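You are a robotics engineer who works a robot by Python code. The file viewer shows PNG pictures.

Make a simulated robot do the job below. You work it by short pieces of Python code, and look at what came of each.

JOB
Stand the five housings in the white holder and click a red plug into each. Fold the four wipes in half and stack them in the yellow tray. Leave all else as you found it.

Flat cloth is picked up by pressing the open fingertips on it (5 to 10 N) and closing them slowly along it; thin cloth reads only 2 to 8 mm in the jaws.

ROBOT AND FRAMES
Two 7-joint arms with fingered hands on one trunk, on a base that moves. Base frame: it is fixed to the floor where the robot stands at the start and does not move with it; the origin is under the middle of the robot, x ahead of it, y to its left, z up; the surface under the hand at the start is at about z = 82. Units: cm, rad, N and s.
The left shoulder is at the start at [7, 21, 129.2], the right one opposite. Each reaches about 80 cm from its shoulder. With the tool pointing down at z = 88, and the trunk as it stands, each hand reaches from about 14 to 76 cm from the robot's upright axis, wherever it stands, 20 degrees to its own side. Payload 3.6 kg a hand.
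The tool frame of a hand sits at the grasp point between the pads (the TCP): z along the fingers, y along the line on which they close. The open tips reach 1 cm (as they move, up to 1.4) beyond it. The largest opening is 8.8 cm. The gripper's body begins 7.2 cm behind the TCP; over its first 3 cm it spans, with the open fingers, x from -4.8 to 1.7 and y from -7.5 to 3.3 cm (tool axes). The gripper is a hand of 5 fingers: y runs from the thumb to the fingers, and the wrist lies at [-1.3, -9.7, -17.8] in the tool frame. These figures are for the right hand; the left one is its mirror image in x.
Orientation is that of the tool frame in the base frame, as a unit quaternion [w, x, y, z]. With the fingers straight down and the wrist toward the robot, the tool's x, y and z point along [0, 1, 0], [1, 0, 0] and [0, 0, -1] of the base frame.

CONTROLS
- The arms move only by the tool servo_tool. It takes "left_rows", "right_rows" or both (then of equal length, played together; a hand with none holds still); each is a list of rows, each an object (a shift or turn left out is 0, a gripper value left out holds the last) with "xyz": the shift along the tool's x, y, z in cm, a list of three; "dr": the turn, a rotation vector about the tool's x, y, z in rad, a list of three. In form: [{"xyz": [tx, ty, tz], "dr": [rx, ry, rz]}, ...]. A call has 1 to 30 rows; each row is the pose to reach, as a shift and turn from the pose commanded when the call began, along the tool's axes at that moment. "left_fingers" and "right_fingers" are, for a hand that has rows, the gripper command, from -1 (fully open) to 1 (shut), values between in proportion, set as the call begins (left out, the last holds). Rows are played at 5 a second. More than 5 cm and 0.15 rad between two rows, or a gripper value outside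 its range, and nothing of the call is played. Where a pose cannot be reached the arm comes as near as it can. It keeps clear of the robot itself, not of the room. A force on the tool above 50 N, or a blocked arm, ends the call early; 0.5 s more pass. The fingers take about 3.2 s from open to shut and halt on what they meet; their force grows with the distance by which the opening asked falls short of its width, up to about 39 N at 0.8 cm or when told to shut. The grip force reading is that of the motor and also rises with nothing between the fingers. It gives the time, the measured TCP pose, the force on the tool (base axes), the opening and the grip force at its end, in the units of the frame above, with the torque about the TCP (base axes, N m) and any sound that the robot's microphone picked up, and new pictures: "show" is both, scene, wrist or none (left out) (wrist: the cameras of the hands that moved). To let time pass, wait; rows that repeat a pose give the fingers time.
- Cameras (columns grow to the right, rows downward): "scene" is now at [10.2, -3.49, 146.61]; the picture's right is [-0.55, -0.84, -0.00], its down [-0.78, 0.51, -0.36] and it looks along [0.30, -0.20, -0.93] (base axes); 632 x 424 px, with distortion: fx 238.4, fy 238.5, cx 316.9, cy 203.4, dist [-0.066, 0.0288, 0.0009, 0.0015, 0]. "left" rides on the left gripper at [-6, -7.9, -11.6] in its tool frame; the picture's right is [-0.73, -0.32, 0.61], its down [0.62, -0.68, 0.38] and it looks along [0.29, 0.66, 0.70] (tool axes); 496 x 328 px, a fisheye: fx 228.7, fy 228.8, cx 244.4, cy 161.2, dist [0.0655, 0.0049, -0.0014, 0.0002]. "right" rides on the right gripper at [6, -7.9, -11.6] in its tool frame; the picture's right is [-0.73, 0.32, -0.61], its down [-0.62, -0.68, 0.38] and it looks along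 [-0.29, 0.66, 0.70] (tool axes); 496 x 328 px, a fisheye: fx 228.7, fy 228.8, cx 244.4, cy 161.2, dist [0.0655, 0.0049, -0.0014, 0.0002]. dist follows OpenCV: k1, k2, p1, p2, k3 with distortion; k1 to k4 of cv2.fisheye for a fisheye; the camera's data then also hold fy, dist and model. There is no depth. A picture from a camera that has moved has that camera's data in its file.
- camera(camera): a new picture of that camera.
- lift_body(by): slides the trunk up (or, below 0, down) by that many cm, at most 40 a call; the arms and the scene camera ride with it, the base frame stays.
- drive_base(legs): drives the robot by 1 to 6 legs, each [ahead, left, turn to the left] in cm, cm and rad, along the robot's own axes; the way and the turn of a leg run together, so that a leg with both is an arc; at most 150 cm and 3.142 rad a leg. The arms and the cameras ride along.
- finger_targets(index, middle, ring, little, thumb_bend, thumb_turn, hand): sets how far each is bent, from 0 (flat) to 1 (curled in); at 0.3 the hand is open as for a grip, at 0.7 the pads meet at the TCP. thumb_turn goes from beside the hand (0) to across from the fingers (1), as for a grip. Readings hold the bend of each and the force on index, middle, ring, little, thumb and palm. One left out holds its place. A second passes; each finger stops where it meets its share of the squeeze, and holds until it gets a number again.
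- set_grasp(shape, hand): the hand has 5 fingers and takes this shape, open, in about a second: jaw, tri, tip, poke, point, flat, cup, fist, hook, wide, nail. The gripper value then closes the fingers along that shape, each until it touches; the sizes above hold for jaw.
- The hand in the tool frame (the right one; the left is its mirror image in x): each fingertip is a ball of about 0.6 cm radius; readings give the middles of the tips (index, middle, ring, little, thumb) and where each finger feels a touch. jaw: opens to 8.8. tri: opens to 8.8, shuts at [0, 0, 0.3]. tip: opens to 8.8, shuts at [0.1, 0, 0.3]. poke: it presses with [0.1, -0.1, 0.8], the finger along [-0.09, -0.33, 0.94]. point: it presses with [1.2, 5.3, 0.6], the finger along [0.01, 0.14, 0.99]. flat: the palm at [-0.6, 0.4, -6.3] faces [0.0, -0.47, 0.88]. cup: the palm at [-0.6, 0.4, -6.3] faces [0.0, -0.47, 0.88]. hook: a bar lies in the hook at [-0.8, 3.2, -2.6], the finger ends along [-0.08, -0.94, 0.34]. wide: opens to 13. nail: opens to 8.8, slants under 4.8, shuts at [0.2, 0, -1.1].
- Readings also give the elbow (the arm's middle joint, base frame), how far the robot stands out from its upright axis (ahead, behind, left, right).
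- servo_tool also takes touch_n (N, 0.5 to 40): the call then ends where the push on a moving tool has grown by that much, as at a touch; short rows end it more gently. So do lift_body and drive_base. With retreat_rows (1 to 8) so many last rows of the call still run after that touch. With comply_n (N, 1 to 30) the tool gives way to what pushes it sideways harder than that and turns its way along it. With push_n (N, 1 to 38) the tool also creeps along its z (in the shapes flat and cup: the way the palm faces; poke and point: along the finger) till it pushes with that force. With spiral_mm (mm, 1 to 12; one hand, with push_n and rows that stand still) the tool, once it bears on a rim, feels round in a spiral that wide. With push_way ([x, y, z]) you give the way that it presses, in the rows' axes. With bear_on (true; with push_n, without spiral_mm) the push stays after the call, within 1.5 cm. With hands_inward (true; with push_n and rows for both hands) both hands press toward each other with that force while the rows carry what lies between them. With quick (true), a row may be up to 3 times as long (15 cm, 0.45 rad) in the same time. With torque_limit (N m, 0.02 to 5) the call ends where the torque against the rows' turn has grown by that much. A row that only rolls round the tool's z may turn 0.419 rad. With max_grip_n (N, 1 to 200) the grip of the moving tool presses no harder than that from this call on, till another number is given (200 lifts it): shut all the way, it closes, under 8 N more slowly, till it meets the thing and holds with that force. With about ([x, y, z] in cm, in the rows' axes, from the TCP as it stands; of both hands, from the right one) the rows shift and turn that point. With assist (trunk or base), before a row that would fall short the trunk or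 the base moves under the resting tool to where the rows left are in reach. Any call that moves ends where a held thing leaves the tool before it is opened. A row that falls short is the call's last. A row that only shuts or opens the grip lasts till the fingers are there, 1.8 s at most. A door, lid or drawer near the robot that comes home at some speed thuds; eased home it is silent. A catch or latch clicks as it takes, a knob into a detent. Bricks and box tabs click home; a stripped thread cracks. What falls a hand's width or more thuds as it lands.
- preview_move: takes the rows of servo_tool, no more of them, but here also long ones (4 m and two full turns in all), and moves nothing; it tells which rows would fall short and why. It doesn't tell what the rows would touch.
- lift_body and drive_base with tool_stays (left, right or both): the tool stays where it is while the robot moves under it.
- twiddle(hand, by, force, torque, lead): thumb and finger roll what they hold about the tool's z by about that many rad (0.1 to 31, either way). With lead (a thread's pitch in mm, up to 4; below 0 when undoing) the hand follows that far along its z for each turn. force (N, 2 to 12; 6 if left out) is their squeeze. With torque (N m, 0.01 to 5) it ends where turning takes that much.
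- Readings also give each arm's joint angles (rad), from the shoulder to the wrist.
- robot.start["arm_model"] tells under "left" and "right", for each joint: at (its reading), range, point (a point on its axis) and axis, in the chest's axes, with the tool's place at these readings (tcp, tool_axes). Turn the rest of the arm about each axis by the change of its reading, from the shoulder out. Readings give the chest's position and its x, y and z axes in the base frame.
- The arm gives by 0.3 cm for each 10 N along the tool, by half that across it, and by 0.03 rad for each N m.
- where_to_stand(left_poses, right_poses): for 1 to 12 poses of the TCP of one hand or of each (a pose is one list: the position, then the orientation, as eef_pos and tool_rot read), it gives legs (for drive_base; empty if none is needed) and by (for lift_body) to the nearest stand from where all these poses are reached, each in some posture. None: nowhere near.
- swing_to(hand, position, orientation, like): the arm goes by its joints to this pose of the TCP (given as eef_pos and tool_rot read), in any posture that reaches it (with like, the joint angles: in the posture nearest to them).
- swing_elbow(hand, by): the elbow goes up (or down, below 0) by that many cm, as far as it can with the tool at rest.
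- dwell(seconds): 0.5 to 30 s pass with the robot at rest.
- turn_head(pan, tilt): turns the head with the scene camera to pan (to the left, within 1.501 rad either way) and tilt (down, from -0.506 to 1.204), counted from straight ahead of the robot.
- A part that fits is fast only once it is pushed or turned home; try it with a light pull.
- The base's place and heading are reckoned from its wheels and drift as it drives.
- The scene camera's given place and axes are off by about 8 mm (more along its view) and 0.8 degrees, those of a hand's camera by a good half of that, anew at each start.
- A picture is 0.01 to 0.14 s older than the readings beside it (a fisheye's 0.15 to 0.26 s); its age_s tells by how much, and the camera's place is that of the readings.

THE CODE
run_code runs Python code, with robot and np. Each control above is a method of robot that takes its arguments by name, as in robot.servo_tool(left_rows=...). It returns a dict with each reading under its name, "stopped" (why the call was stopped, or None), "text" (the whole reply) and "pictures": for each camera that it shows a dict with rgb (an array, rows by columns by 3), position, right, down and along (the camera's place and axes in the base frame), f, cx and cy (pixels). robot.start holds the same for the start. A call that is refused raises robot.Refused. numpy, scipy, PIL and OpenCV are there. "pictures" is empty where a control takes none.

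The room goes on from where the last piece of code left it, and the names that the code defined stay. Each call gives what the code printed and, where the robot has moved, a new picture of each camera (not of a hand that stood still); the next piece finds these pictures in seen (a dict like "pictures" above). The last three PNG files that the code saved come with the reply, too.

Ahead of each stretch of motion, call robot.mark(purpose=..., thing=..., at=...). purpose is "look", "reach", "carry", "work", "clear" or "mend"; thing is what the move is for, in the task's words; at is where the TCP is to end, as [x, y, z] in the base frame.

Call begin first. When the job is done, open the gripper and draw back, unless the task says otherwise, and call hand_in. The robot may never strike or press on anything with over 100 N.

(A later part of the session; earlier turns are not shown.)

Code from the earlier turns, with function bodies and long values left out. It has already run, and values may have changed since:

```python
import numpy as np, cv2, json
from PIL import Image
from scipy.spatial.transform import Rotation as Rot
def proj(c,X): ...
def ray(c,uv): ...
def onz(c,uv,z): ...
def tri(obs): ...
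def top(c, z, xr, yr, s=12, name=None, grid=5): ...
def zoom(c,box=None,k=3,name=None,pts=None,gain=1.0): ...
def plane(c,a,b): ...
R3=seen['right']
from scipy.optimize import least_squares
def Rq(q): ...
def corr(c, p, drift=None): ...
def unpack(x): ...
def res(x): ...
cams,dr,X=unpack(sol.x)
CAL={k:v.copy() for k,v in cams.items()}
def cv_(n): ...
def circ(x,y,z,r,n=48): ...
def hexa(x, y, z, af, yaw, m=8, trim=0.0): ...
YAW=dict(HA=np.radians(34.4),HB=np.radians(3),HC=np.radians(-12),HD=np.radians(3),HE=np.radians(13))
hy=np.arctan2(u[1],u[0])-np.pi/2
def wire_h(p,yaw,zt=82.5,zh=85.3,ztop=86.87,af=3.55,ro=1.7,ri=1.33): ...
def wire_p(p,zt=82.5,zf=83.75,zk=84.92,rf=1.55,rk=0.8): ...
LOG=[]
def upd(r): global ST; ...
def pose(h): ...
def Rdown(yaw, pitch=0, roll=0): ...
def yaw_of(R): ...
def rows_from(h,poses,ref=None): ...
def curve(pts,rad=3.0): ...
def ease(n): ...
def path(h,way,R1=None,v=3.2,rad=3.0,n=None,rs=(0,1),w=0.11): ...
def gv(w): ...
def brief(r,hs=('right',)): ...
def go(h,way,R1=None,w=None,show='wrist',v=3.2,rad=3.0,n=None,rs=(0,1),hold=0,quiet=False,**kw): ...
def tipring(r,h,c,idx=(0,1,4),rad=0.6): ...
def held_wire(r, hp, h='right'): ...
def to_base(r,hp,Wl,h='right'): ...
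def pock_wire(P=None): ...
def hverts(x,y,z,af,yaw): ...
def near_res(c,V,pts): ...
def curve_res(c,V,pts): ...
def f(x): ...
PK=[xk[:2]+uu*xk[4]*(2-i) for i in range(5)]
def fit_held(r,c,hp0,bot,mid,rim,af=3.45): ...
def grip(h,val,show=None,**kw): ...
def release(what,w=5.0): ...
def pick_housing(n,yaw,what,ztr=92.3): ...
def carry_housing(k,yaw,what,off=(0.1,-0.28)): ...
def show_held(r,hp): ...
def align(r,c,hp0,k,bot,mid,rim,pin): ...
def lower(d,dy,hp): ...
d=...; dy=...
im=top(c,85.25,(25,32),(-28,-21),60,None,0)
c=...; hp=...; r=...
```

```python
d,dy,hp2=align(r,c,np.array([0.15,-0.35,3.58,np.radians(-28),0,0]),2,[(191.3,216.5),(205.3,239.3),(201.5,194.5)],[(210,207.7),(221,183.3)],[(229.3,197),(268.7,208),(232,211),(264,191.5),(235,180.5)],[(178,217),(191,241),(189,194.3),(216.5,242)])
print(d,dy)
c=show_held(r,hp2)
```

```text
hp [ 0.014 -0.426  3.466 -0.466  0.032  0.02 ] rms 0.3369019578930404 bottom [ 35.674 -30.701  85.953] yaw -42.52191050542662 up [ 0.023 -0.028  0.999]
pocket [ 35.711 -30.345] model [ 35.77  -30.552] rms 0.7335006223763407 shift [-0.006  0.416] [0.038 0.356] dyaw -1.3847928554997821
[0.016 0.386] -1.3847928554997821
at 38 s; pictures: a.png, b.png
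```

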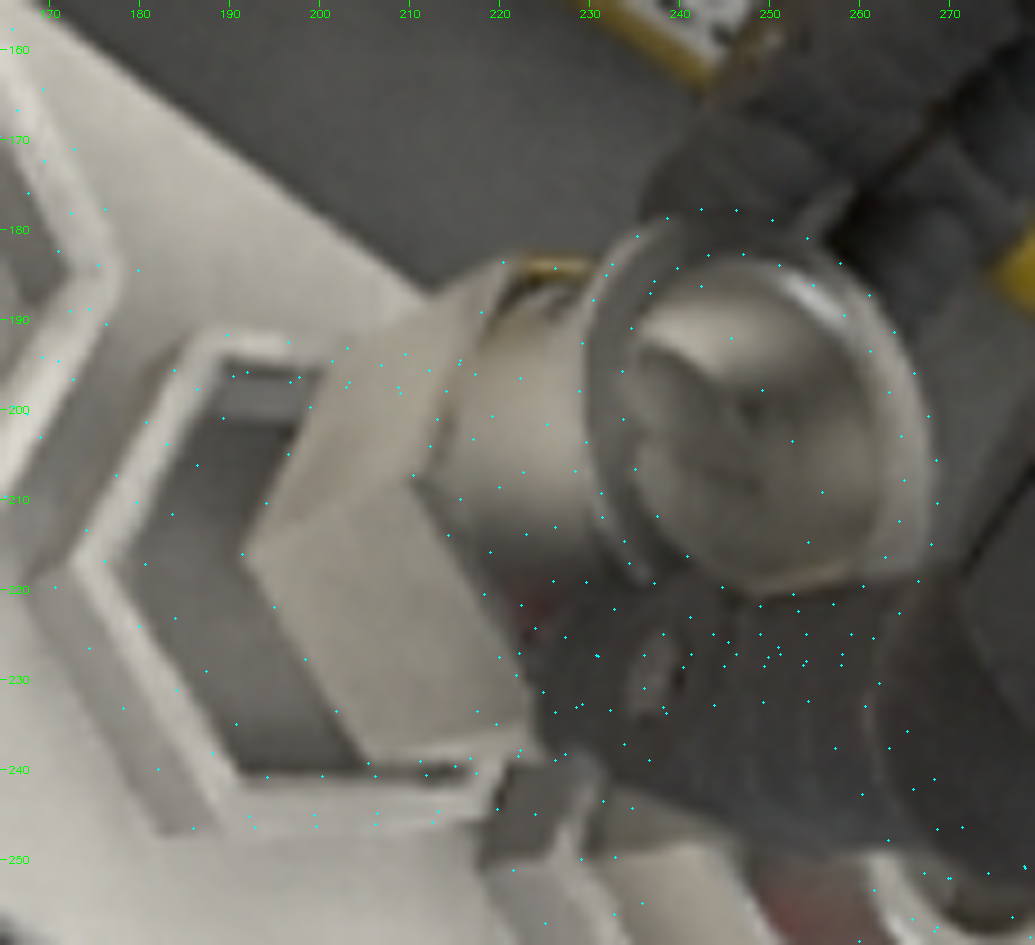

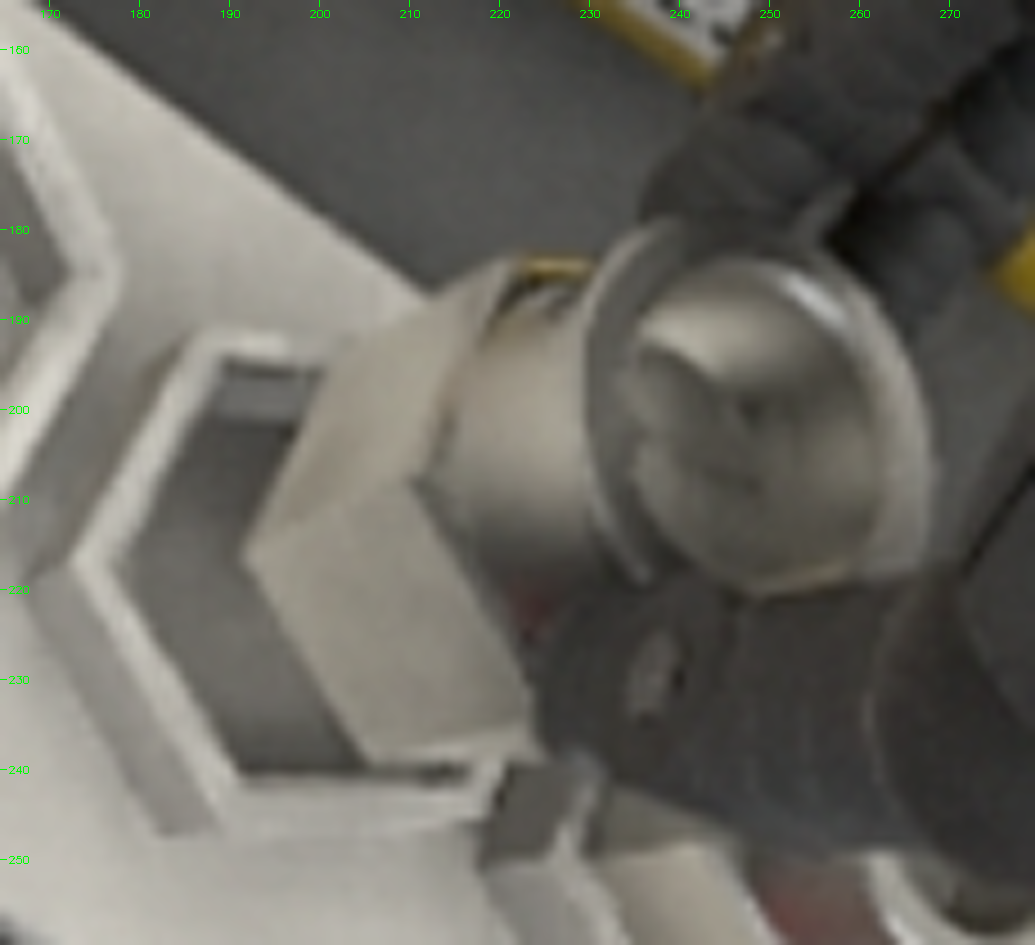

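```python
r=lower(d,dy,hp2); G5=r['pictures']['right']
zoom(G5,(165,155,280,260),6,'c.png',gain=1.3)
if r['right_eef_pos'][2]<87.5:
    release("third housing")
    r=pick_housing('HB',-8,"fourth housing")
    if 1.8<r['right_gripper_width']<3.6:
        r=carry_housing(1,5.1,"fourth housing to the holder",off=(0.0,-0.3))
        hp=np.array([0.15,-0.4,3.6,np.radians(11),0,0]); c=show_held(r,hp)
```

```text
t 40.5 stopped: stopped in row 9 (right hand): the force on the tool changed by as much as was asked; the commanded pose now lies on the row's line, as far along as the tool got
right [36.09, -30.47, 87.2] yaw -17.2 z-axis [ 0.007  0.    -1.   ] F [-1.1, -0.6, -0.2] T [0.05, 0.02, 0.04] w 2.22 g 15.6 ff [7.3, 8.0, 0.0, 0.0, 16.2, 0.0]
   tips [[0.78, 1.66, 0.3], [-0.82, 1.66, 0.27], [-2.07, -0.43, -5.54], [-3.1, -0.46, -6.08], [-0.03, -2.18, 0.24]] q [0.244, 0.449, -0.23, 1.602, 0.154, -1.173, 0.569] elbow [-2.6, -33.8, 102.8]
  >> right joints allow a turn about the tool's z of: [1.047, -1.92]
  >> stopped in row 9 (right hand): the force on the tool changed by as much as was asked; the commanded pose now lies on the row's line, as far along as the tool got
opened 5.0 [-0.1, -0.5, 0.2]
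t 45.5 stopped: None
right [23.67, -20.7, 86.29] yaw -8.0 z-axis [ 0.     0.003 -1.   ] F [-0.2, -0.4, 0.3] T [0.05, 0.01, 0.04] w 5.67 g 0.0 ff [0.0, 0.1, 0.0, 0.0, 0.0, 0.0]
   tips [[0.64, 3.41, 0.36], [-0.74, 3.45, 0.42], [-2.12, -0.59, -4.69], [-3.06, -0.75, -5.25], [0.03, -3.46, 0.33]] q [-0.003, 0.635, -0.534, 2.053, 0.044, -1.244, 0.895] elbow [-9.7, -38.1, 103.7]
  >> right joints allow a turn about the tool's z of: [0.175, -4.189]
t 47.7 stopped: None
right [23.69, -20.68, 86.29] yaw -8.0 z-axis [ 0.     0.003 -1.   ] F [0.1, 0.5, 0.3] T [0.06, 0.05, 0.06] w 2.35 g 13.3 ff [5.5, 6.6, 0.0, 0.1, 11.8, 0.0]
   tips [[0.78, 1.75, 0.29], [-0.7, 1.49, 0.37], [-2.14, -0.6, -5.03], [-3.01, -0.66, -5.59], [-0.06, -2.16, 0.33]] q [-0.003, 0.635, -0.534, 2.053, 0.044, -1.244, 0.895] elbow [-9.7, -38.1, 103.7]
  >> right joints allow a turn about the tool's z of: [0.175, -4.189]
t 50.6 stopped: None
right [37.32, -25.35, 89.27] yaw 5.2 z-axis [-0.006 -0.003 -1.   ] F [0.1, -0.2, -2.4] T [0.04, 0.02, 0.03] w 2.05 g 16.2 ff [7.8, 8.8, 0.0, 0.0, 15.4, 0.0]
   tips [[0.68, 1.72, 0.31], [-0.7, 1.49, 0.37], [-2.17, -0.39, -5.5], [-3.11, -0.39, -5.91], [-0.06, -2.16, 0.33]] q [0.421, 0.651, -0.559, 1.606, 0.503, -1.054, 0.429] elbow [0.5, -38.5, 107.1]
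  >> right joints allow a turn about the tool's z of: [0.524, -1.571]
at 51 s; pictures: scene, right, c.png, a.png, b.png
```

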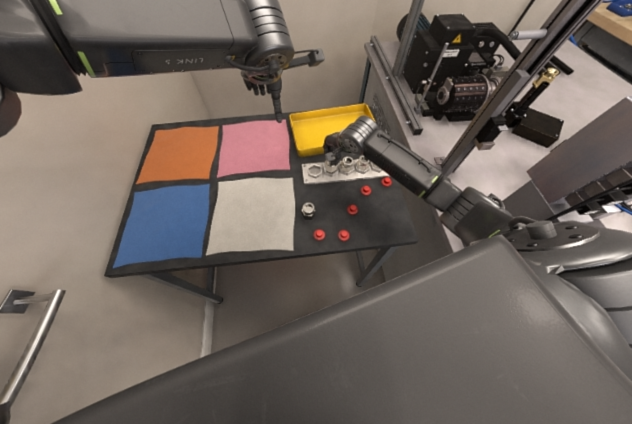

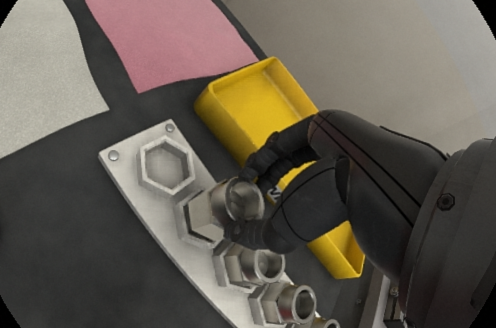

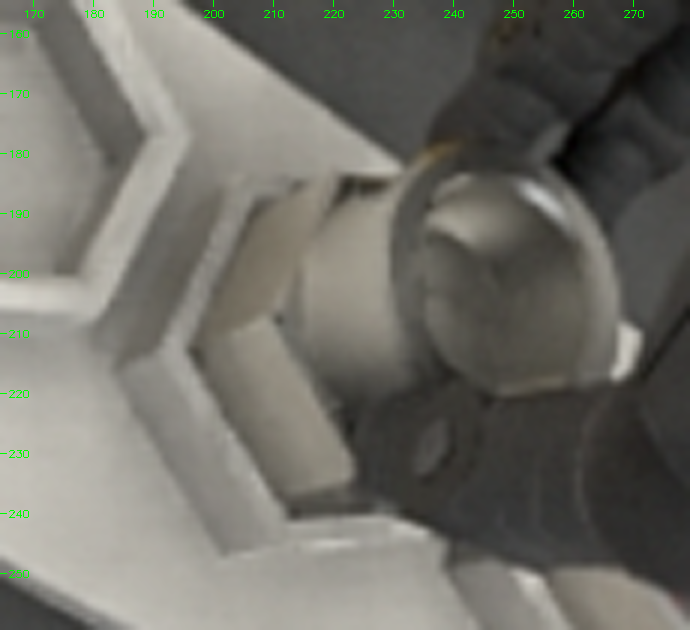

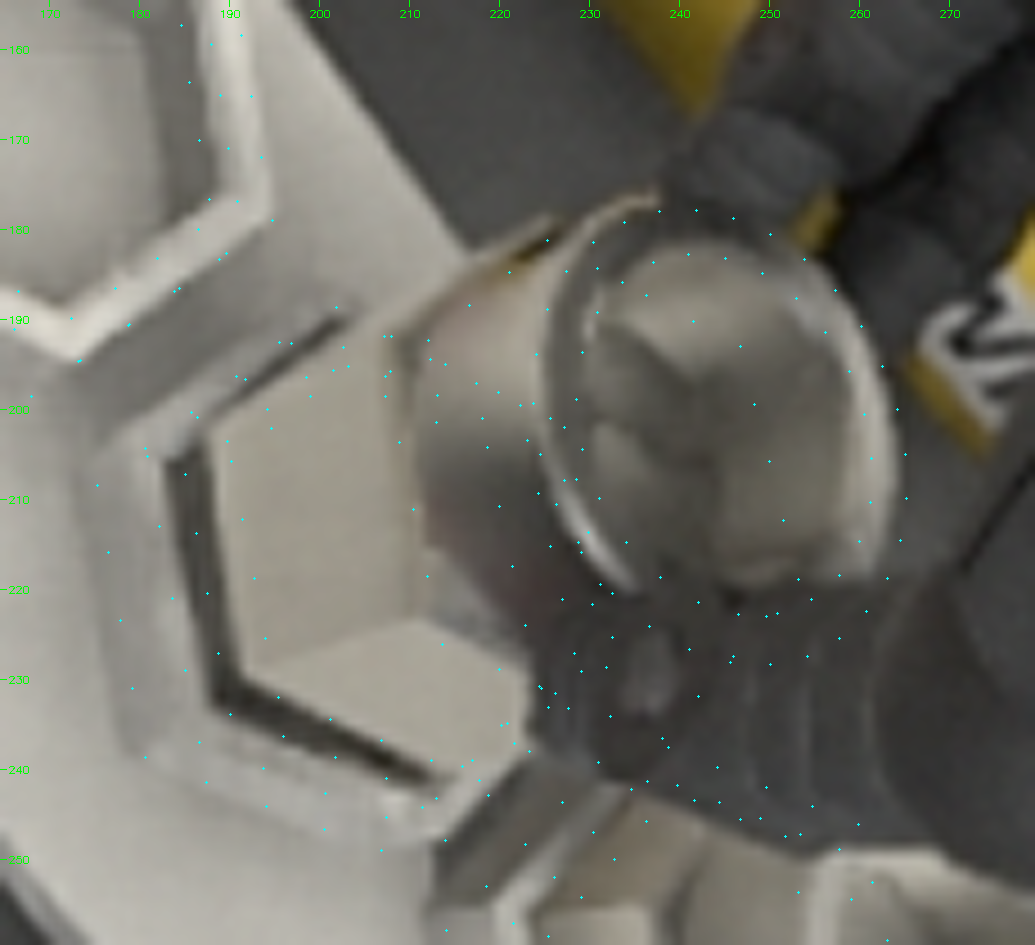

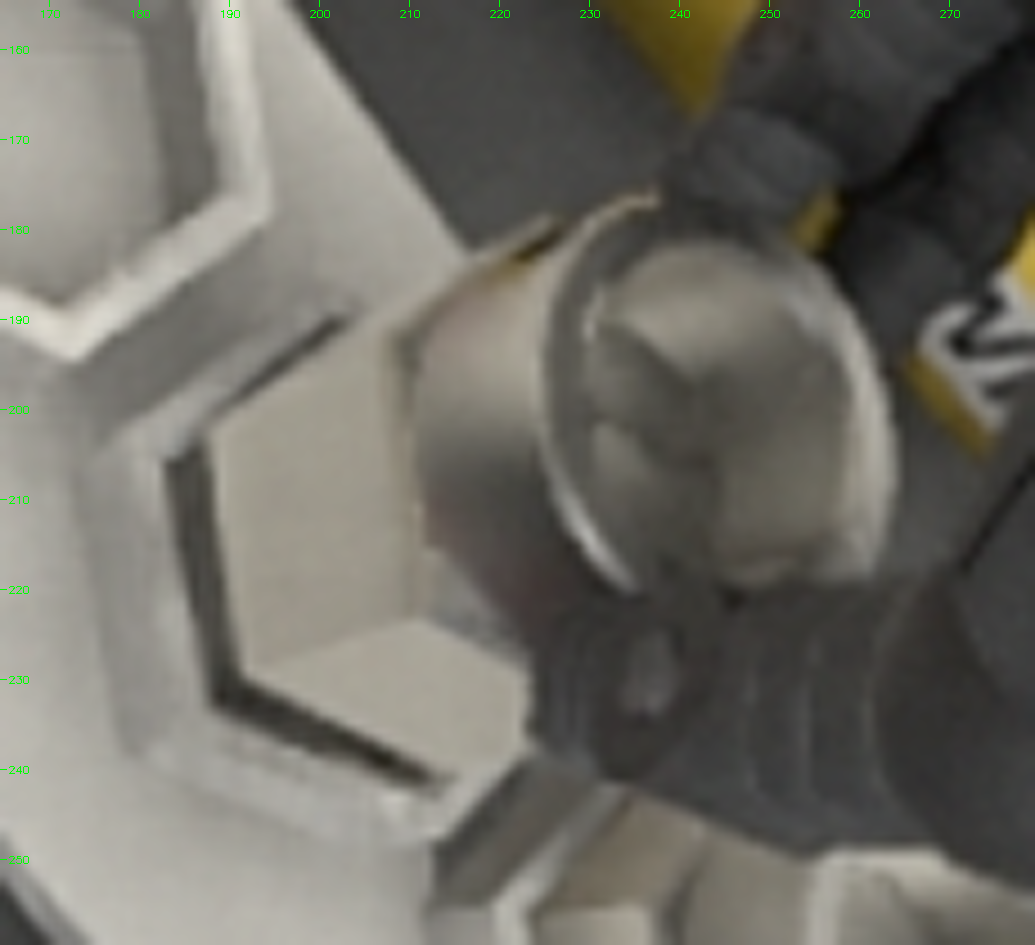

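```python
d,dy,hp2=align(r,c,np.array([0.15,-0.4,3.66,np.radians(11),0,0]),1,[(187.5,202.5),(191.2,229.3),(213,240.3)],[(207.5,192.3),(211,223),(226,178.3)],[(224.3,197),(264.3,206),(227.5,212),(260,190),(235,175.8)],[(182.5,205.7),(187.7,233),(211.5,243.2)])
assert np.linalg.norm(d)<0.5 and abs(dy)<7
r=lower(d,dy,hp2); G6=r['pictures']['right']
zoom(G6,(165,155,280,260),6,'c.png',gain=1.3)
if r['right_eef_pos'][2]<87.5:
    release("fourth housing")
    r=pick_housing('HA',20,"fifth housing")
    if 1.8<r['right_gripper_width']<3.6:
        r=carry_housing(0,1.7,"fifth housing to the holder",off=(0.05,-0.3))
        hp=np.array([0.15,-0.4,3.6,np.radians(14.4),0,0]); c=show_held(r,hp)
```

```text
hp [ 0.494 -0.516  3.446  0.128  0.024  0.045] rms 0.47855388822699624 bottom [ 36.742 -24.916  85.826] yaw 12.560888893738975 up [ 0.034 -0.039  0.999]
pocket [ 37.015 -25.157] model [ 37.063 -25.341] rms 0.3161883068604909 shift [ 0.158 -0.172] [ 0.273 -0.242] dyaw 3.5324077453346234
t 52.9 stopped: stopped in row 9 (right hand): the force on the tool changed by as much as was asked; the commanded pose now lies on the row's line, as far along as the tool got
right [37.56, -25.5, 87.28] yaw 8.5 z-axis [ 0.002 -0.004 -1.   ] F [-0.6, 0.7, 0.4] T [0.07, -0.01, 0.04] w 2.15 g 16.3 ff [7.6, 9.0, 0.0, 0.0, 15.8, 0.0]
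   tips [[0.72, 1.58, 0.32], [-0.71, 1.37, 0.4], [-2.17, -0.39, -5.5], [-3.11, -0.39, -5.91], [-0.06, -2.16, 0.33]] q [0.419, 0.644, -0.576, 1.532, 0.541, -0.965, 0.342] elbow [0.5, -38.3, 106.9]
  >> right joints allow a turn about the tool's z of: [1.222, -1.571]
  >> stopped in row 9 (right hand): the force on the tool changed by as much as was asked; the commanded pose now lies on the row's line, as far along as the tool got
opened 4.94 [-0.3, -0.4, 0.1]
t 58.1 stopped: None
right [24.7, -12.98, 86.38] yaw 20.0 z-axis [-0.004  0.001 -1.   ] F [-0.1, -0.5, 0.5] T [0.05, -0.01, 0.04] w 5.41 g 0.1 ff [0.0, 0.0, 0.0, 0.0, 0.0, 0.0]
   tips [[0.67, 3.41, 0.29], [-0.66, 3.41, 0.36], [-2.09, -0.58, -4.74], [-3.01, -0.65, -5.19], [0.02, -3.39, 0.24]] q [0.171, 0.62, -0.71, 1.981, 0.276, -1.096, 0.518] elbow [-5.5, -37.4, 103.91]
  >> right joints allow a turn about the tool's z of: [0.524, -3.665]
t 60.1 stopped: None
right [24.72, -13.02, 86.39] yaw 20.0 z-axis [-0.004 -0.002 -1.   ] F [-0.9, -1.5, 0.1] T [0.05, -0.05, 0.03] w 2.81 g 11.5 ff [4.5, 3.8, 0.1, 0.0, 8.8, 0.0]
   tips [[0.72, 1.9, 0.37], [-0.67, 1.78, 0.28], [-2.02, -0.52, -5.04], [-2.98, -0.66, -5.45], [0.04, -2.11, 0.14]] q [0.173, 0.62, -0.71, 1.981, 0.276, -1.096, 0.518] elbow [-5.5, -37.4, 103.91]
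  >> right joints allow a turn about the tool's z of: [0.524, -3.665]
t 63.2 stopped: None
right [38.68, -20.16, 89.25] yaw 1.9 z-axis [-0.     0.003 -1.   ] F [0.0, -0.4, -2.5] T [0.04, -0.01, 0.03] w 2.46 g 16.7 ff [7.8, 6.3, 0.0, 0.0, 13.4, 0.0]
   tips [[0.73, 1.84, 0.31], [-0.8, 1.69, 0.36], [-2.1, -0.41, -5.48], [-3.13, -0.5, -5.92], [0.07, -1.98, 0.21]] q [0.466, 0.508, -0.593, 1.574, 0.349, -1.131, 0.538] elbow [2.5, -34.6, 105.7]
  >> right joints allow a turn about the tool's z of: [0.524, -1.745]
at 63 s; pictures: scene, right, c.png, a.png, b.png
```

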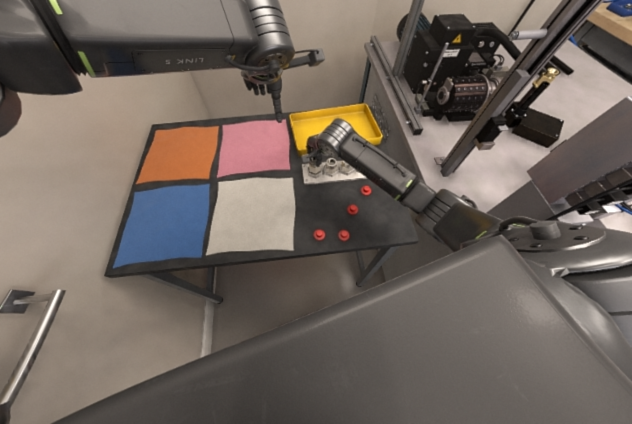

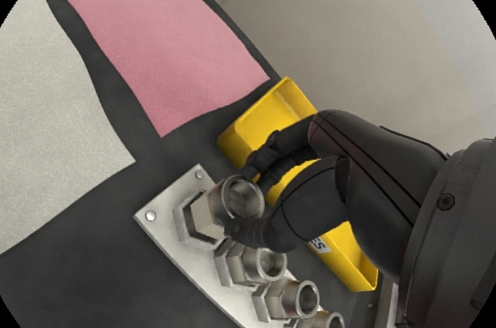

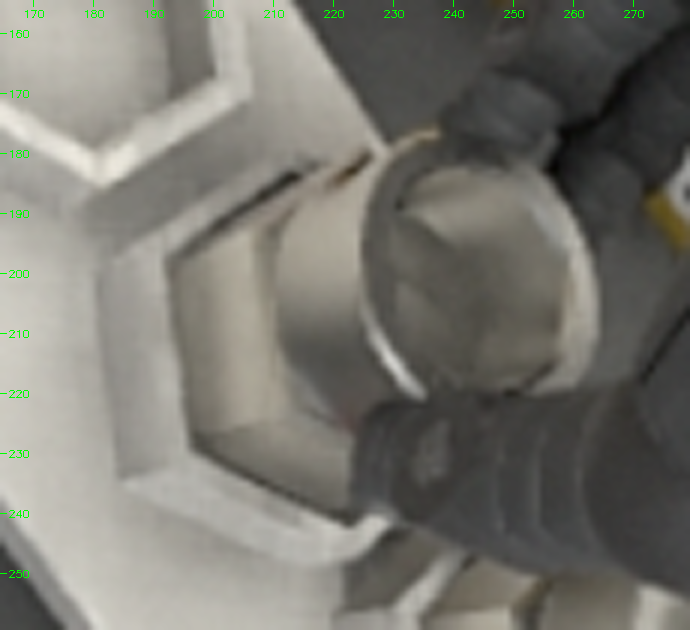

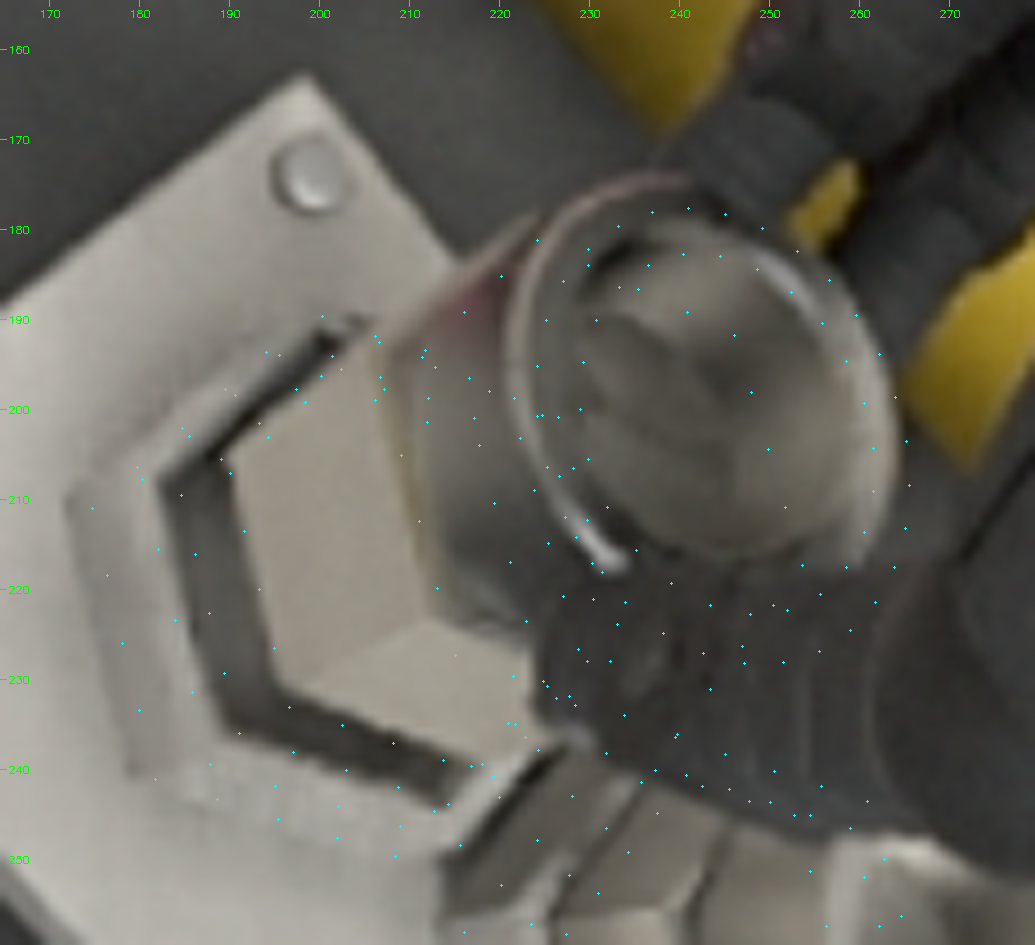

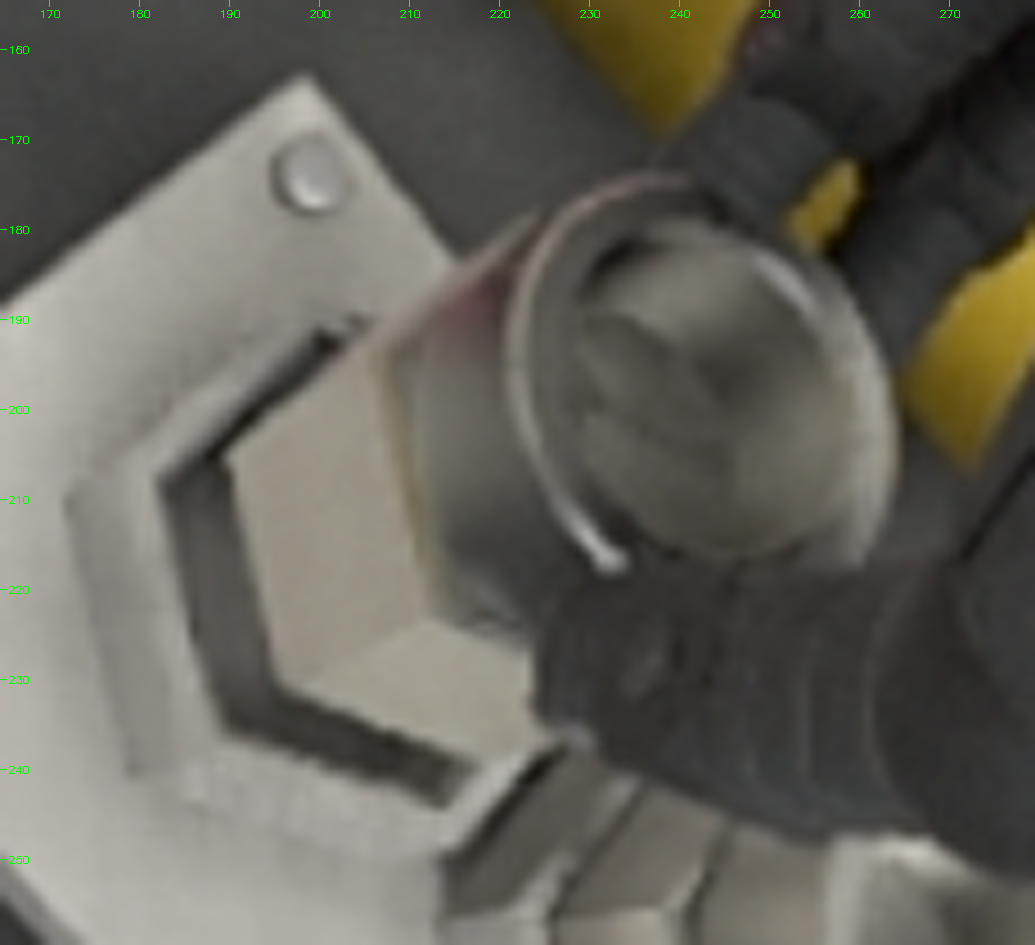

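```python
d,dy,hp2=align(r,c,np.array([0.15,-0.4,3.7,np.radians(14),0,0]),0,[(189.7,205.5),(195.3,230.7),(217.5,239.7)],[(205.5,193.3),(211.7,223.3),(224,177.7)],[(220.5,195),(264.3,204),(224.5,209),(260,188.5),(234,173.7),(260.5,216)],[(182,208),(189.5,235.5),(214,244),(200.3,190.7)])
c=show_held(r,hp2)
```

```text
hp [ 0.245 -0.359  3.532  0.189  0.013 -0.054] rms 0.4841791471380101 bottom [ 38.313 -19.917  85.718] yaw 12.73777382447668 up [0.011 0.052 0.999]
pocket [ 38.375 -19.976] model [ 38.355 -20.131] rms 0.8798534762801248 shift [-0.027  0.003] [ 0.062 -0.059] dyaw 3.355522814596924
at 63 s; pictures: a.png, b.png
```

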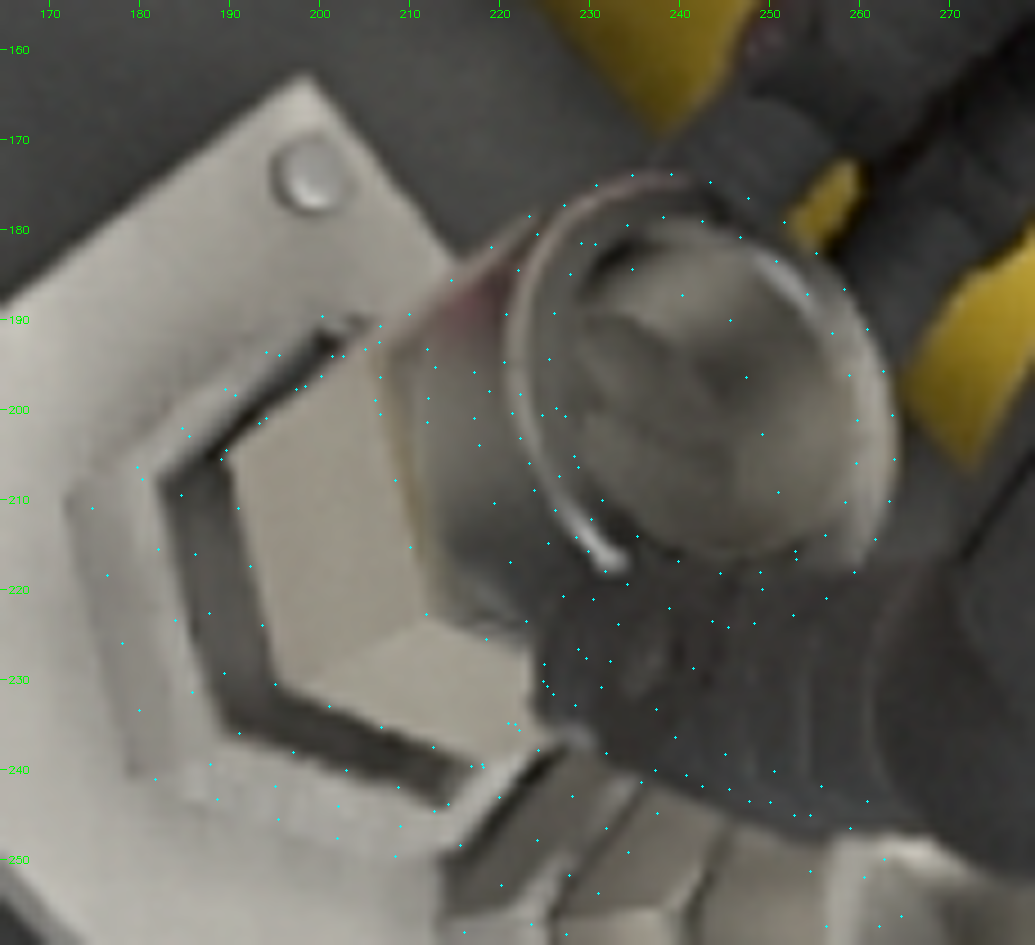

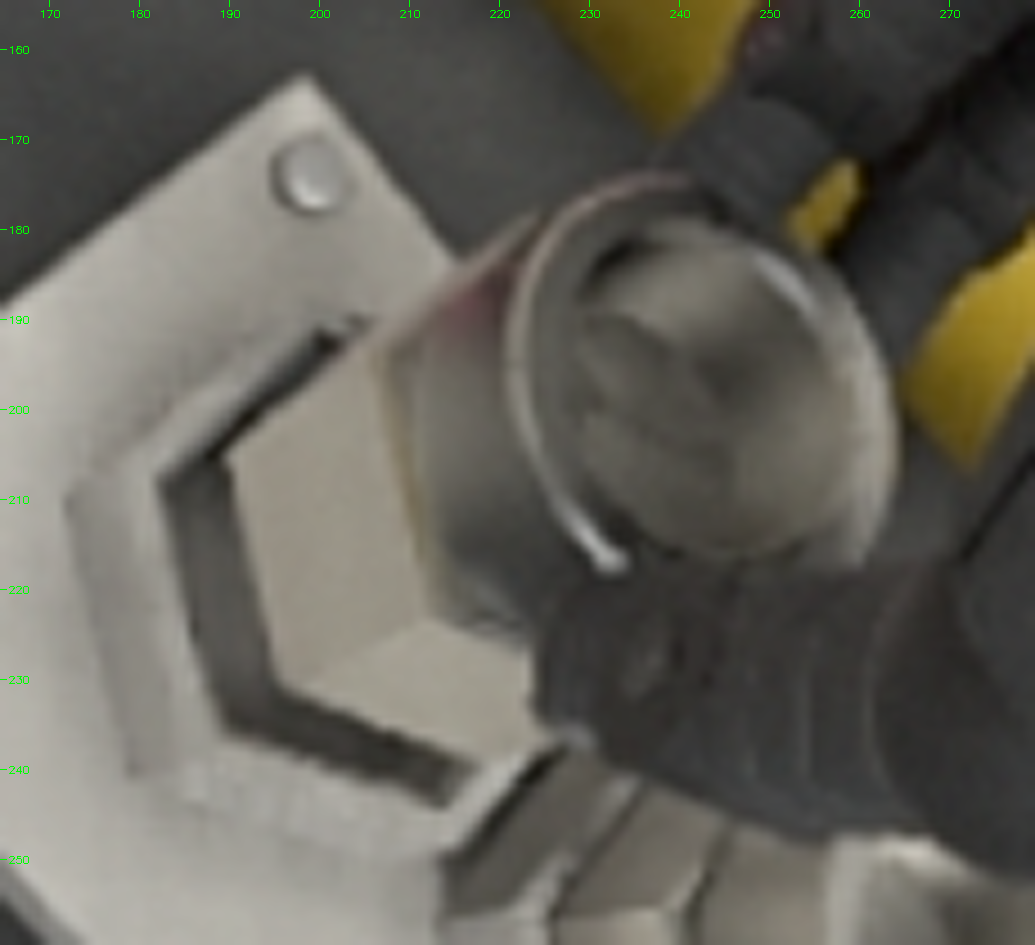

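```python
p,R=pose('right'); b=to_base(r,hp2,[[0,0,0]])[0]
Q=Rot.from_rotvec([0.06,0,np.radians(3.0)]).as_matrix()
p1=b+Q@(p-b)+np.r_[d+np.array([0,-0.03]),0]; R1=Q@R
ps=[(np.r_[p1[:2],z],R1) for z in (89.0,88.6,88.2,87.8,87.5,87.25,87.05,86.9,86.75,86.65)]
r=upd(robot.servo_tool(right_rows=rows_from('right',ps),touch_n=5,show='wrist')); brief(r)
G7=r['pictures']['right']
zoom(G7,(165,155,340,328),6,'c.png',gain=1.3)
```

```text
t 65.4 stopped: stopped in row 8 (right hand): the force on the tool changed by as much as was asked; the commanded pose now lies on the row's line, as far along as the tool got
right [38.69, -20.35, 87.41] yaw 4.9 z-axis [-0.004  0.064 -0.998] F [-2.3, -0.2, -1.0] T [0.08, 0.0, 0.02] w 2.36 g 15.7 ff [8.3, 6.6, 0.0, 0.0, 15.4, 0.0]
   tips [[0.79, 1.77, 0.26], [-0.66, 1.62, 0.31], [-2.1, -0.41, -5.48], [-3.13, -0.5, -5.92], [-0.1, -2.0, 0.14]] q [0.45, 0.518, -0.581, 1.506, 0.452, -1.016, 0.452] elbow [2.0, -34.9, 105.6]
  >> right joints allow a turn about the tool's z of: [0.698, -1.571]
  >> stopped in row 8 (right hand): the force on the tool changed by as much as was asked; the commanded pose now lies on the row's line, as far along as the tool got
at 65 s; pictures: scene, right, c.png
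```

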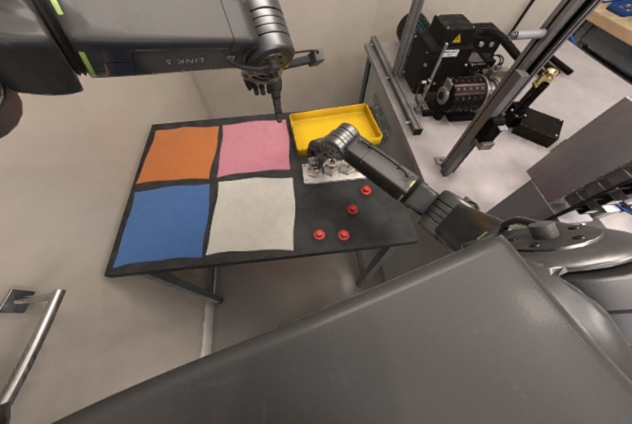

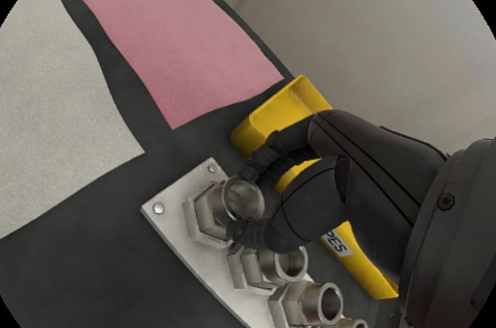

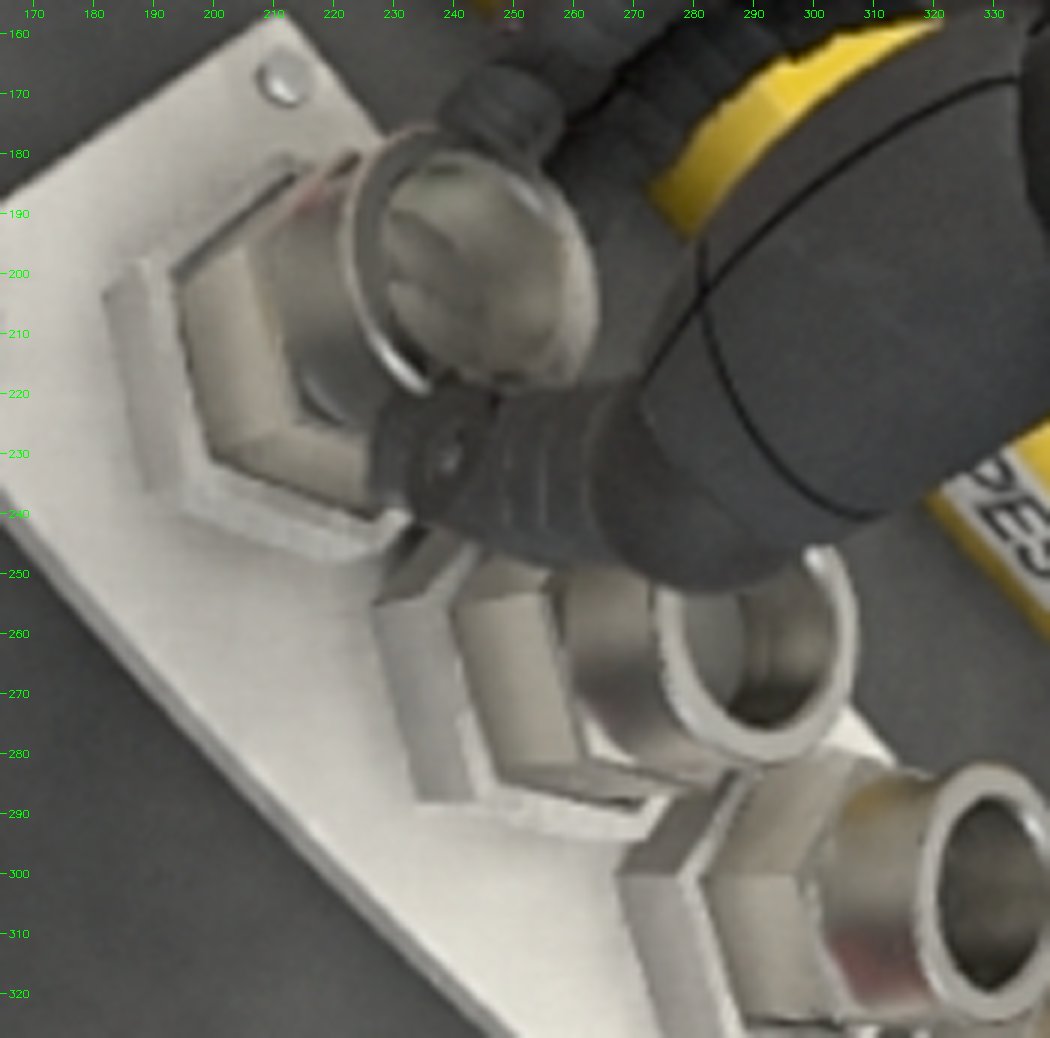

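```python
RP=[(i,l['clock'],l['right_eef_pos'],l['pictures']['right']) for i,l in enumerate(LOG) if 'right' in l.get('pictures',{})]
for a in RP: print(a[:3])
tiles=[]
for n in ['PA','PB','PC','PD','PE']:
    cand=[]
    for i,t,p,pic in RP:
        c=corr(pic,CAL['right']); q=proj(c,X[n]-[0,0,1])[0]
        if 25<q[0]<255 and 25<q[1]<303 and np.hypot(q[0]-244,q[1]-161)<245 and pic['rgb'][int(q[1]),int(q[0]),0]>1.6*pic['rgb'][int(q[1]),int(q[0]),1]: cand.append((np.linalg.norm(c['position']-X[n]),i,c,q))
    cand.sort(key=lambda a:a[0]); row=[]
    for dd,i,c,q in cand[:4]:
        x0=int(max(0,q[0]-32)); y0=int(min(328-64,max(0,q[1]-32)))
        im=zoom(c,(x0,y0,x0+64,y0+64),4,None,pts=proj(c,wire_p(X[n],zt=82.6)),gain=1.3); cv2.putText(im,'%s %d'%(n,i),(100,245),0,0.5,(255,255,0),1); row.append(im)
    while len(row)<4: row.append(np.zeros((256,256,3),np.uint8))
    tiles.append(np.hstack(row))
Image.fromarray(np.vstack(tiles)).save('a.png')
```

```text
(1, 9.1, [13.68, -35.01, 91.57])
(3, 12.5, [13.64, -35.33, 86.29])
(4, 15.6, [33.28, -40.8, 89.12])
(5, 17.7, [33.49, -41.01, 87.29])
(8, 24.0, [21.26, -39.08, 86.37])
(9, 26.9, [34.85, -35.82, 89.24])
(10, 29.0, [34.87, -35.87, 87.33])
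(13, 35.5, [28.59, -24.36, 86.21])
(14, 38.2, [36.07, -30.83, 89.42])
(15, 40.5, [36.09, -30.47, 87.2])
(18, 47.7, [23.69, -20.68, 86.29])
(19, 50.6, [37.32, -25.35, 89.27])
(20, 52.9, [37.56, -25.5, 87.28])
(23, 60.1, [24.72, -13.02, 86.39])
(24, 63.2, [38.68, -20.16, 89.25])
(25, 65.4, [38.69, -20.35, 87.41])
at 65 s; pictures: a.png
```

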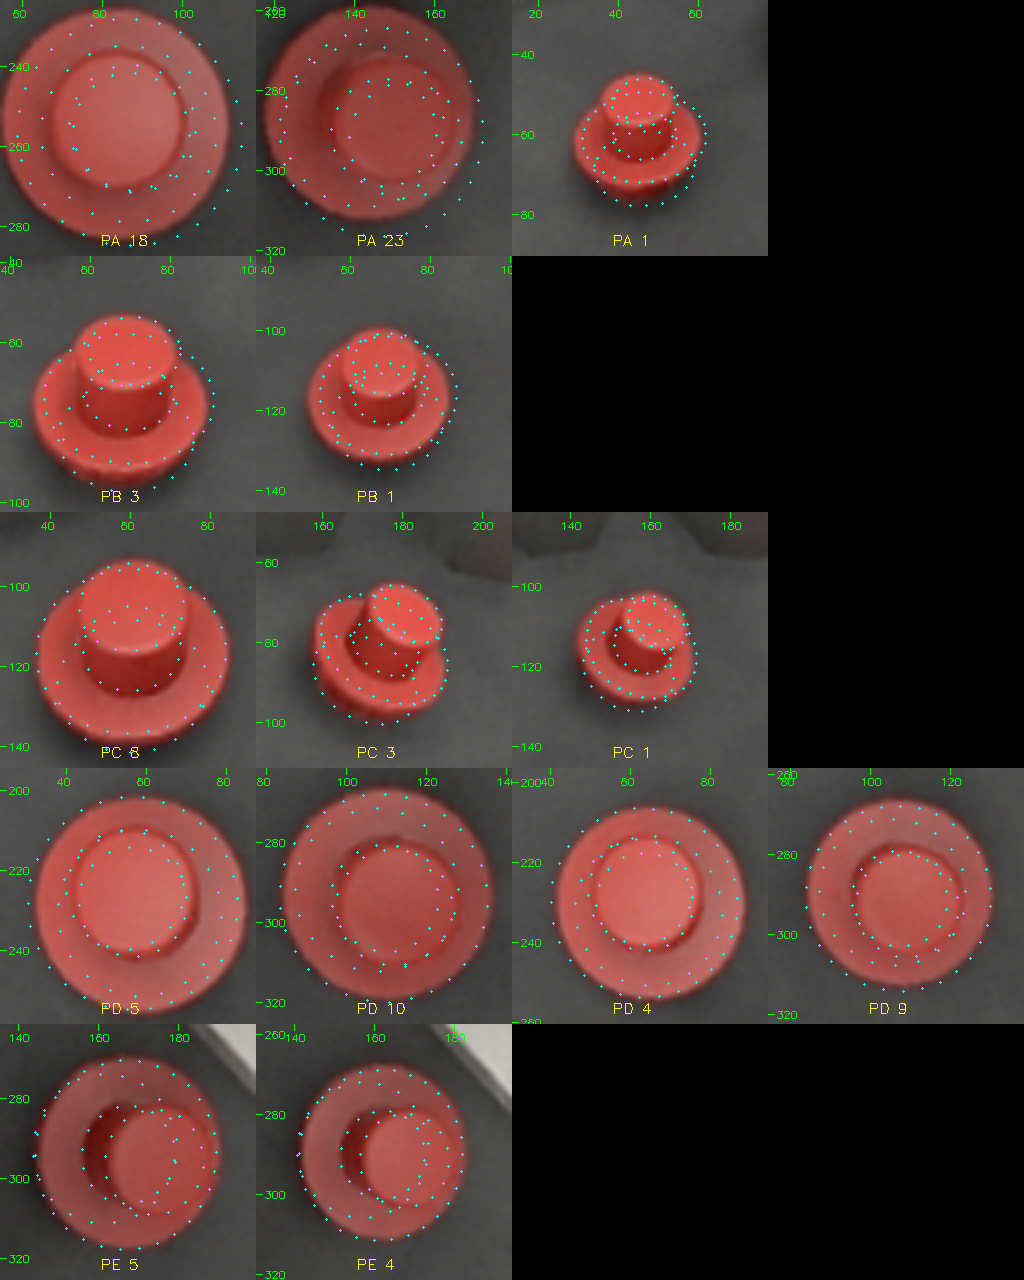

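```python
from scipy import ndimage as ndi
def redness(rgb):
    f=rgb.astype(np.float32); return f[...,0]-f[...,1]
def red_contour(pic,q,n=48,rmax=45):
    f=pic['rgb'].astype(np.float32); rd=f[...,0]-f[...,1]; out=[]
    for a in np.linspace(0,2*np.pi,n,endpoint=False):
        t=np.arange(0,rmax,0.25); U=q[0]+t*np.cos(a); V=q[1]+t*np.sin(a)
        v=ndi.map_coordinates(rd,[V,U],order=1,cval=-999)
        k=np.argmax(v<18)
        if k<14 or k+6>=len(v) or v[k+6]<-500 or np.hypot(U[k]-244,V[k]-161)>270: continue
        hi=v[k-13]; lo=v[k+6]; m=(hi+lo)/2
        j=k-13+np.argmax(v[k-13:k+7]<m); 
        tt=t[j-1]+0.25*(v[j-1]-m)/(v[j-1]-v[j]+1e-9); out.append((q[0]+tt*np.cos(a),q[1]+tt*np.sin(a)))
    return np.array(out)
def sd_hull(P2,pts):
    h=cv2.convexHull(P2.astype(np.float32),returnPoints=False)[:,0]; H=P2[h]; E=np.roll(H,-1,0)-H
    N=np.stack([E[:,1],-E[:,0]],1); N/=np.linalg.norm(N,axis=1)[:,None]+1e-12
    if np.mean(np.sum(N*(H-H.mean(0)),1))<0: N=-N
    return np.max(pts@N.T-np.sum(N*H,1),axis=1)
def plug_parts(g):  # local: z=0 at flange top; g: rk,hk,rf,tf,rs,hs
    return [np.vstack([circ(0,0,0,g[0],40),circ(0,0,g[1],g[0],40)]),np.vstack([circ(0,0,0,g[2],64),circ(0,0,-g[3],g[2],64)]),np.vstack([circ(0,0,-g[3],g[4],40),circ(0,0,-g[5],g[4],40)])]
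def plug_res(c,parts,pts): return np.min([sd_hull(proj(c,P_),pts) for P_ in parts],axis=0)
PN=['PA','PB','PC','PD','PE']; pics=[R3]+[a[3] for a in RP]; data=[]
for k,pic in enumerate(pics):
    c=corr(pic,CAL['right'])
    for j,n in enumerate(PN):
        q=proj(c,X[n]-[0,0,1])[0]
        if 12<q[0]<235 and 12<q[1]<316 and redness(pic['rgb'])[int(q[1]),int(q[0])]>50 and not (k==0 and n=='PE'):
            ct=red_contour(pic,q)
            if len(ct)>24: data.append((k,j,ct))
ks=sorted(set(d_[0] for d_ in data)); print([(k,j,len(ct)) for k,j,ct in data])
def resP(x):
    cal=x[:6]; g=x[6:12]; zf=x[12]; XY=x[13:23].reshape(5,2); E=x[23:].reshape(-1,6); parts=plug_parts(g); out=[]
    cs={k:corr(pics[k],cal+E[i]) for i,k in enumerate(ks)}
    for k,j,ct in data: out.append(plug_res(cs[k],[P_+np.r_[XY[j],zf] for P_ in parts],ct)/0.6)
    out+= [cal[:3]/0.006,cal[3:]/0.3,(E[:,:3]/0.0015).ravel(),(E[:,3:]/0.05).ravel(),(g-[0.85,1.2,1.58,0.2,1.25,1.15])/0.2]
    return np.concatenate(out)
x0=np.r_[CAL['right'],0.85,1.2,1.58,0.2,1.25,1.15,83.75,np.array([X[n][:2] for n in PN]).ravel(),np.zeros(6*len(ks))]
s=least_squares(resP,x0,loss='soft_l1',max_nfev=15,diff_step=None,x_scale='jac')
print(s.x[:6],s.x[6:12],s.x[12],s.x[13:23].reshape(5,2),np.sqrt(np.mean(s.fun**2)))
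print(np.sqrt(np.diag(np.linalg.inv(s.jac.T@s.jac)))[:15]); sP=s
```

```text
[(0, 0, 48), (0, 1, 48), (0, 2, 48), (0, 3, 48), (1, 0, 48), (1, 1, 48), (1, 2, 48), (1, 3, 48), (2, 0, 37), (2, 1, 48), (2, 2, 48), (3, 3, 48), (3, 4, 48), (4, 3, 48), (4, 4, 48), (5, 2, 48), (5, 3, 48), (6, 3, 48), (7, 3, 48), (8, 2, 38), (11, 0, 48), (14, 0, 48)]
[-0.002  0.002 -0.    -0.236 -0.004 -0.177] [0.911 1.281 1.611 0.169 1.089 1.122] 83.33483000275217 [[ 16.967 -13.256]
 [ 14.313 -19.824]
 [ 21.038 -25.816]
 [ 25.837 -32.799]
 [ 26.497 -40.775]] 0.2908628823754587
[0.002 0.002 0.002 0.258 0.183 0.282 0.013 0.024 0.006 0.025 0.033 0.051 0.381 0.134 0.131]
at 65 s; pictures: none, as the robot has not moved
```

```python
CAL_old={k:v.copy() for k,v in CAL.items()}
CAL['right']=sP.x[:6].copy(); PG=sP.x[6:12].copy(); PXY={n:sP.x[13:23].reshape(5,2)[j] for j,n in enumerate(PN)}
release("fifth housing")
def reach_plug(n,yaw,what,zg=84.5,ztr=92.0,show='wrist',w=4.2):
    R=Rdown(yaw); t=PXY[n]+0.1*R[:2,1]; p,_=pose('right')
    robot.mark(purpose="reach",thing=what,at=[float(t[0]),float(t[1]),zg])
    return go('right',[[p[0],p[1],ztr],[t[0],t[1],ztr-1.5],[t[0],t[1],zg]],R,w=w,rad=2.5,rs=(0.12,0.8),show=show,v=3.0,hold=1)
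p,_=pose('right')
ps=path('right',[[p[0],p[1],92],[17.06,-13.24,90.5],[17.06,-13.24,84.5]],Rdown(12))
print(robot.preview_move(right_rows=rows_from('right',ps))['text'][:300])
R=Rdown(12); t=PXY['PA']+0.1*R[:2,1]
robot.mark(purpose="reach",thing="first red plug",at=[float(t[0]),float(t[1]),84.5])
r=go('right',[[p[0],p[1],92],[t[0],t[1],90.5],[t[0],t[1],84.5]],R,rad=2.5,rs=(0.12,0.8),v=3.0,hold=1)
def plug_wire(x,y,zf): 
    g=PG; return np.vstack([circ(x,y,zf,g[0],20),circ(x,y,zf+g[1],g[0],20),circ(x,y,zf,g[2],36),circ(x,y,zf-g[5],g[4],24)])
c=corr(r['pictures']['right'],CAL['right'])
zoom(c,(185,145,295,260),9,'a.png',pts=proj(c,np.vstack([plug_wire(*PXY['PA'],83.35),tipring(r,'right',c)])),gain=1.5)
```

```text
opened 4.86 [-0.7, -0.7, -0.1]
every row is in reach
right fingertips at the last pose, as now bent (base frame): [[20.0, -11.8, 84.1], [20.3, -13.2, 84.1], [16.9, -15.4, 89.1], [17.0, -16.4, 89.7], [14.0, -13.9, 84.2]]
t 70.7 stopped: None
right [17.07, -13.18, 84.41] yaw 11.8 z-axis [-0.001 -0.002 -1.   ] F [0.1, -0.4, 0.1] T [0.07, 0.01, 0.04] w 4.87 g 0.1 ff [0.0, 0.1, 0.0, 0.0, 0.0, 0.0]
   tips [[0.82, 3.08, 0.25], [-0.77, 3.1, 0.31], [-2.11, -0.59, -4.69], [-3.06, -0.8, -5.2], [0.07, -3.24, 0.27]] q [-0.079, 0.642, -0.717, 2.143, -0.019, -1.129, 0.756] elbow [-11.9, -38.0, 103.4]
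  >> right joints allow a turn about the tool's z of: [0.873, -4.712]
at 71 s; pictures: scene, right, a.png
```

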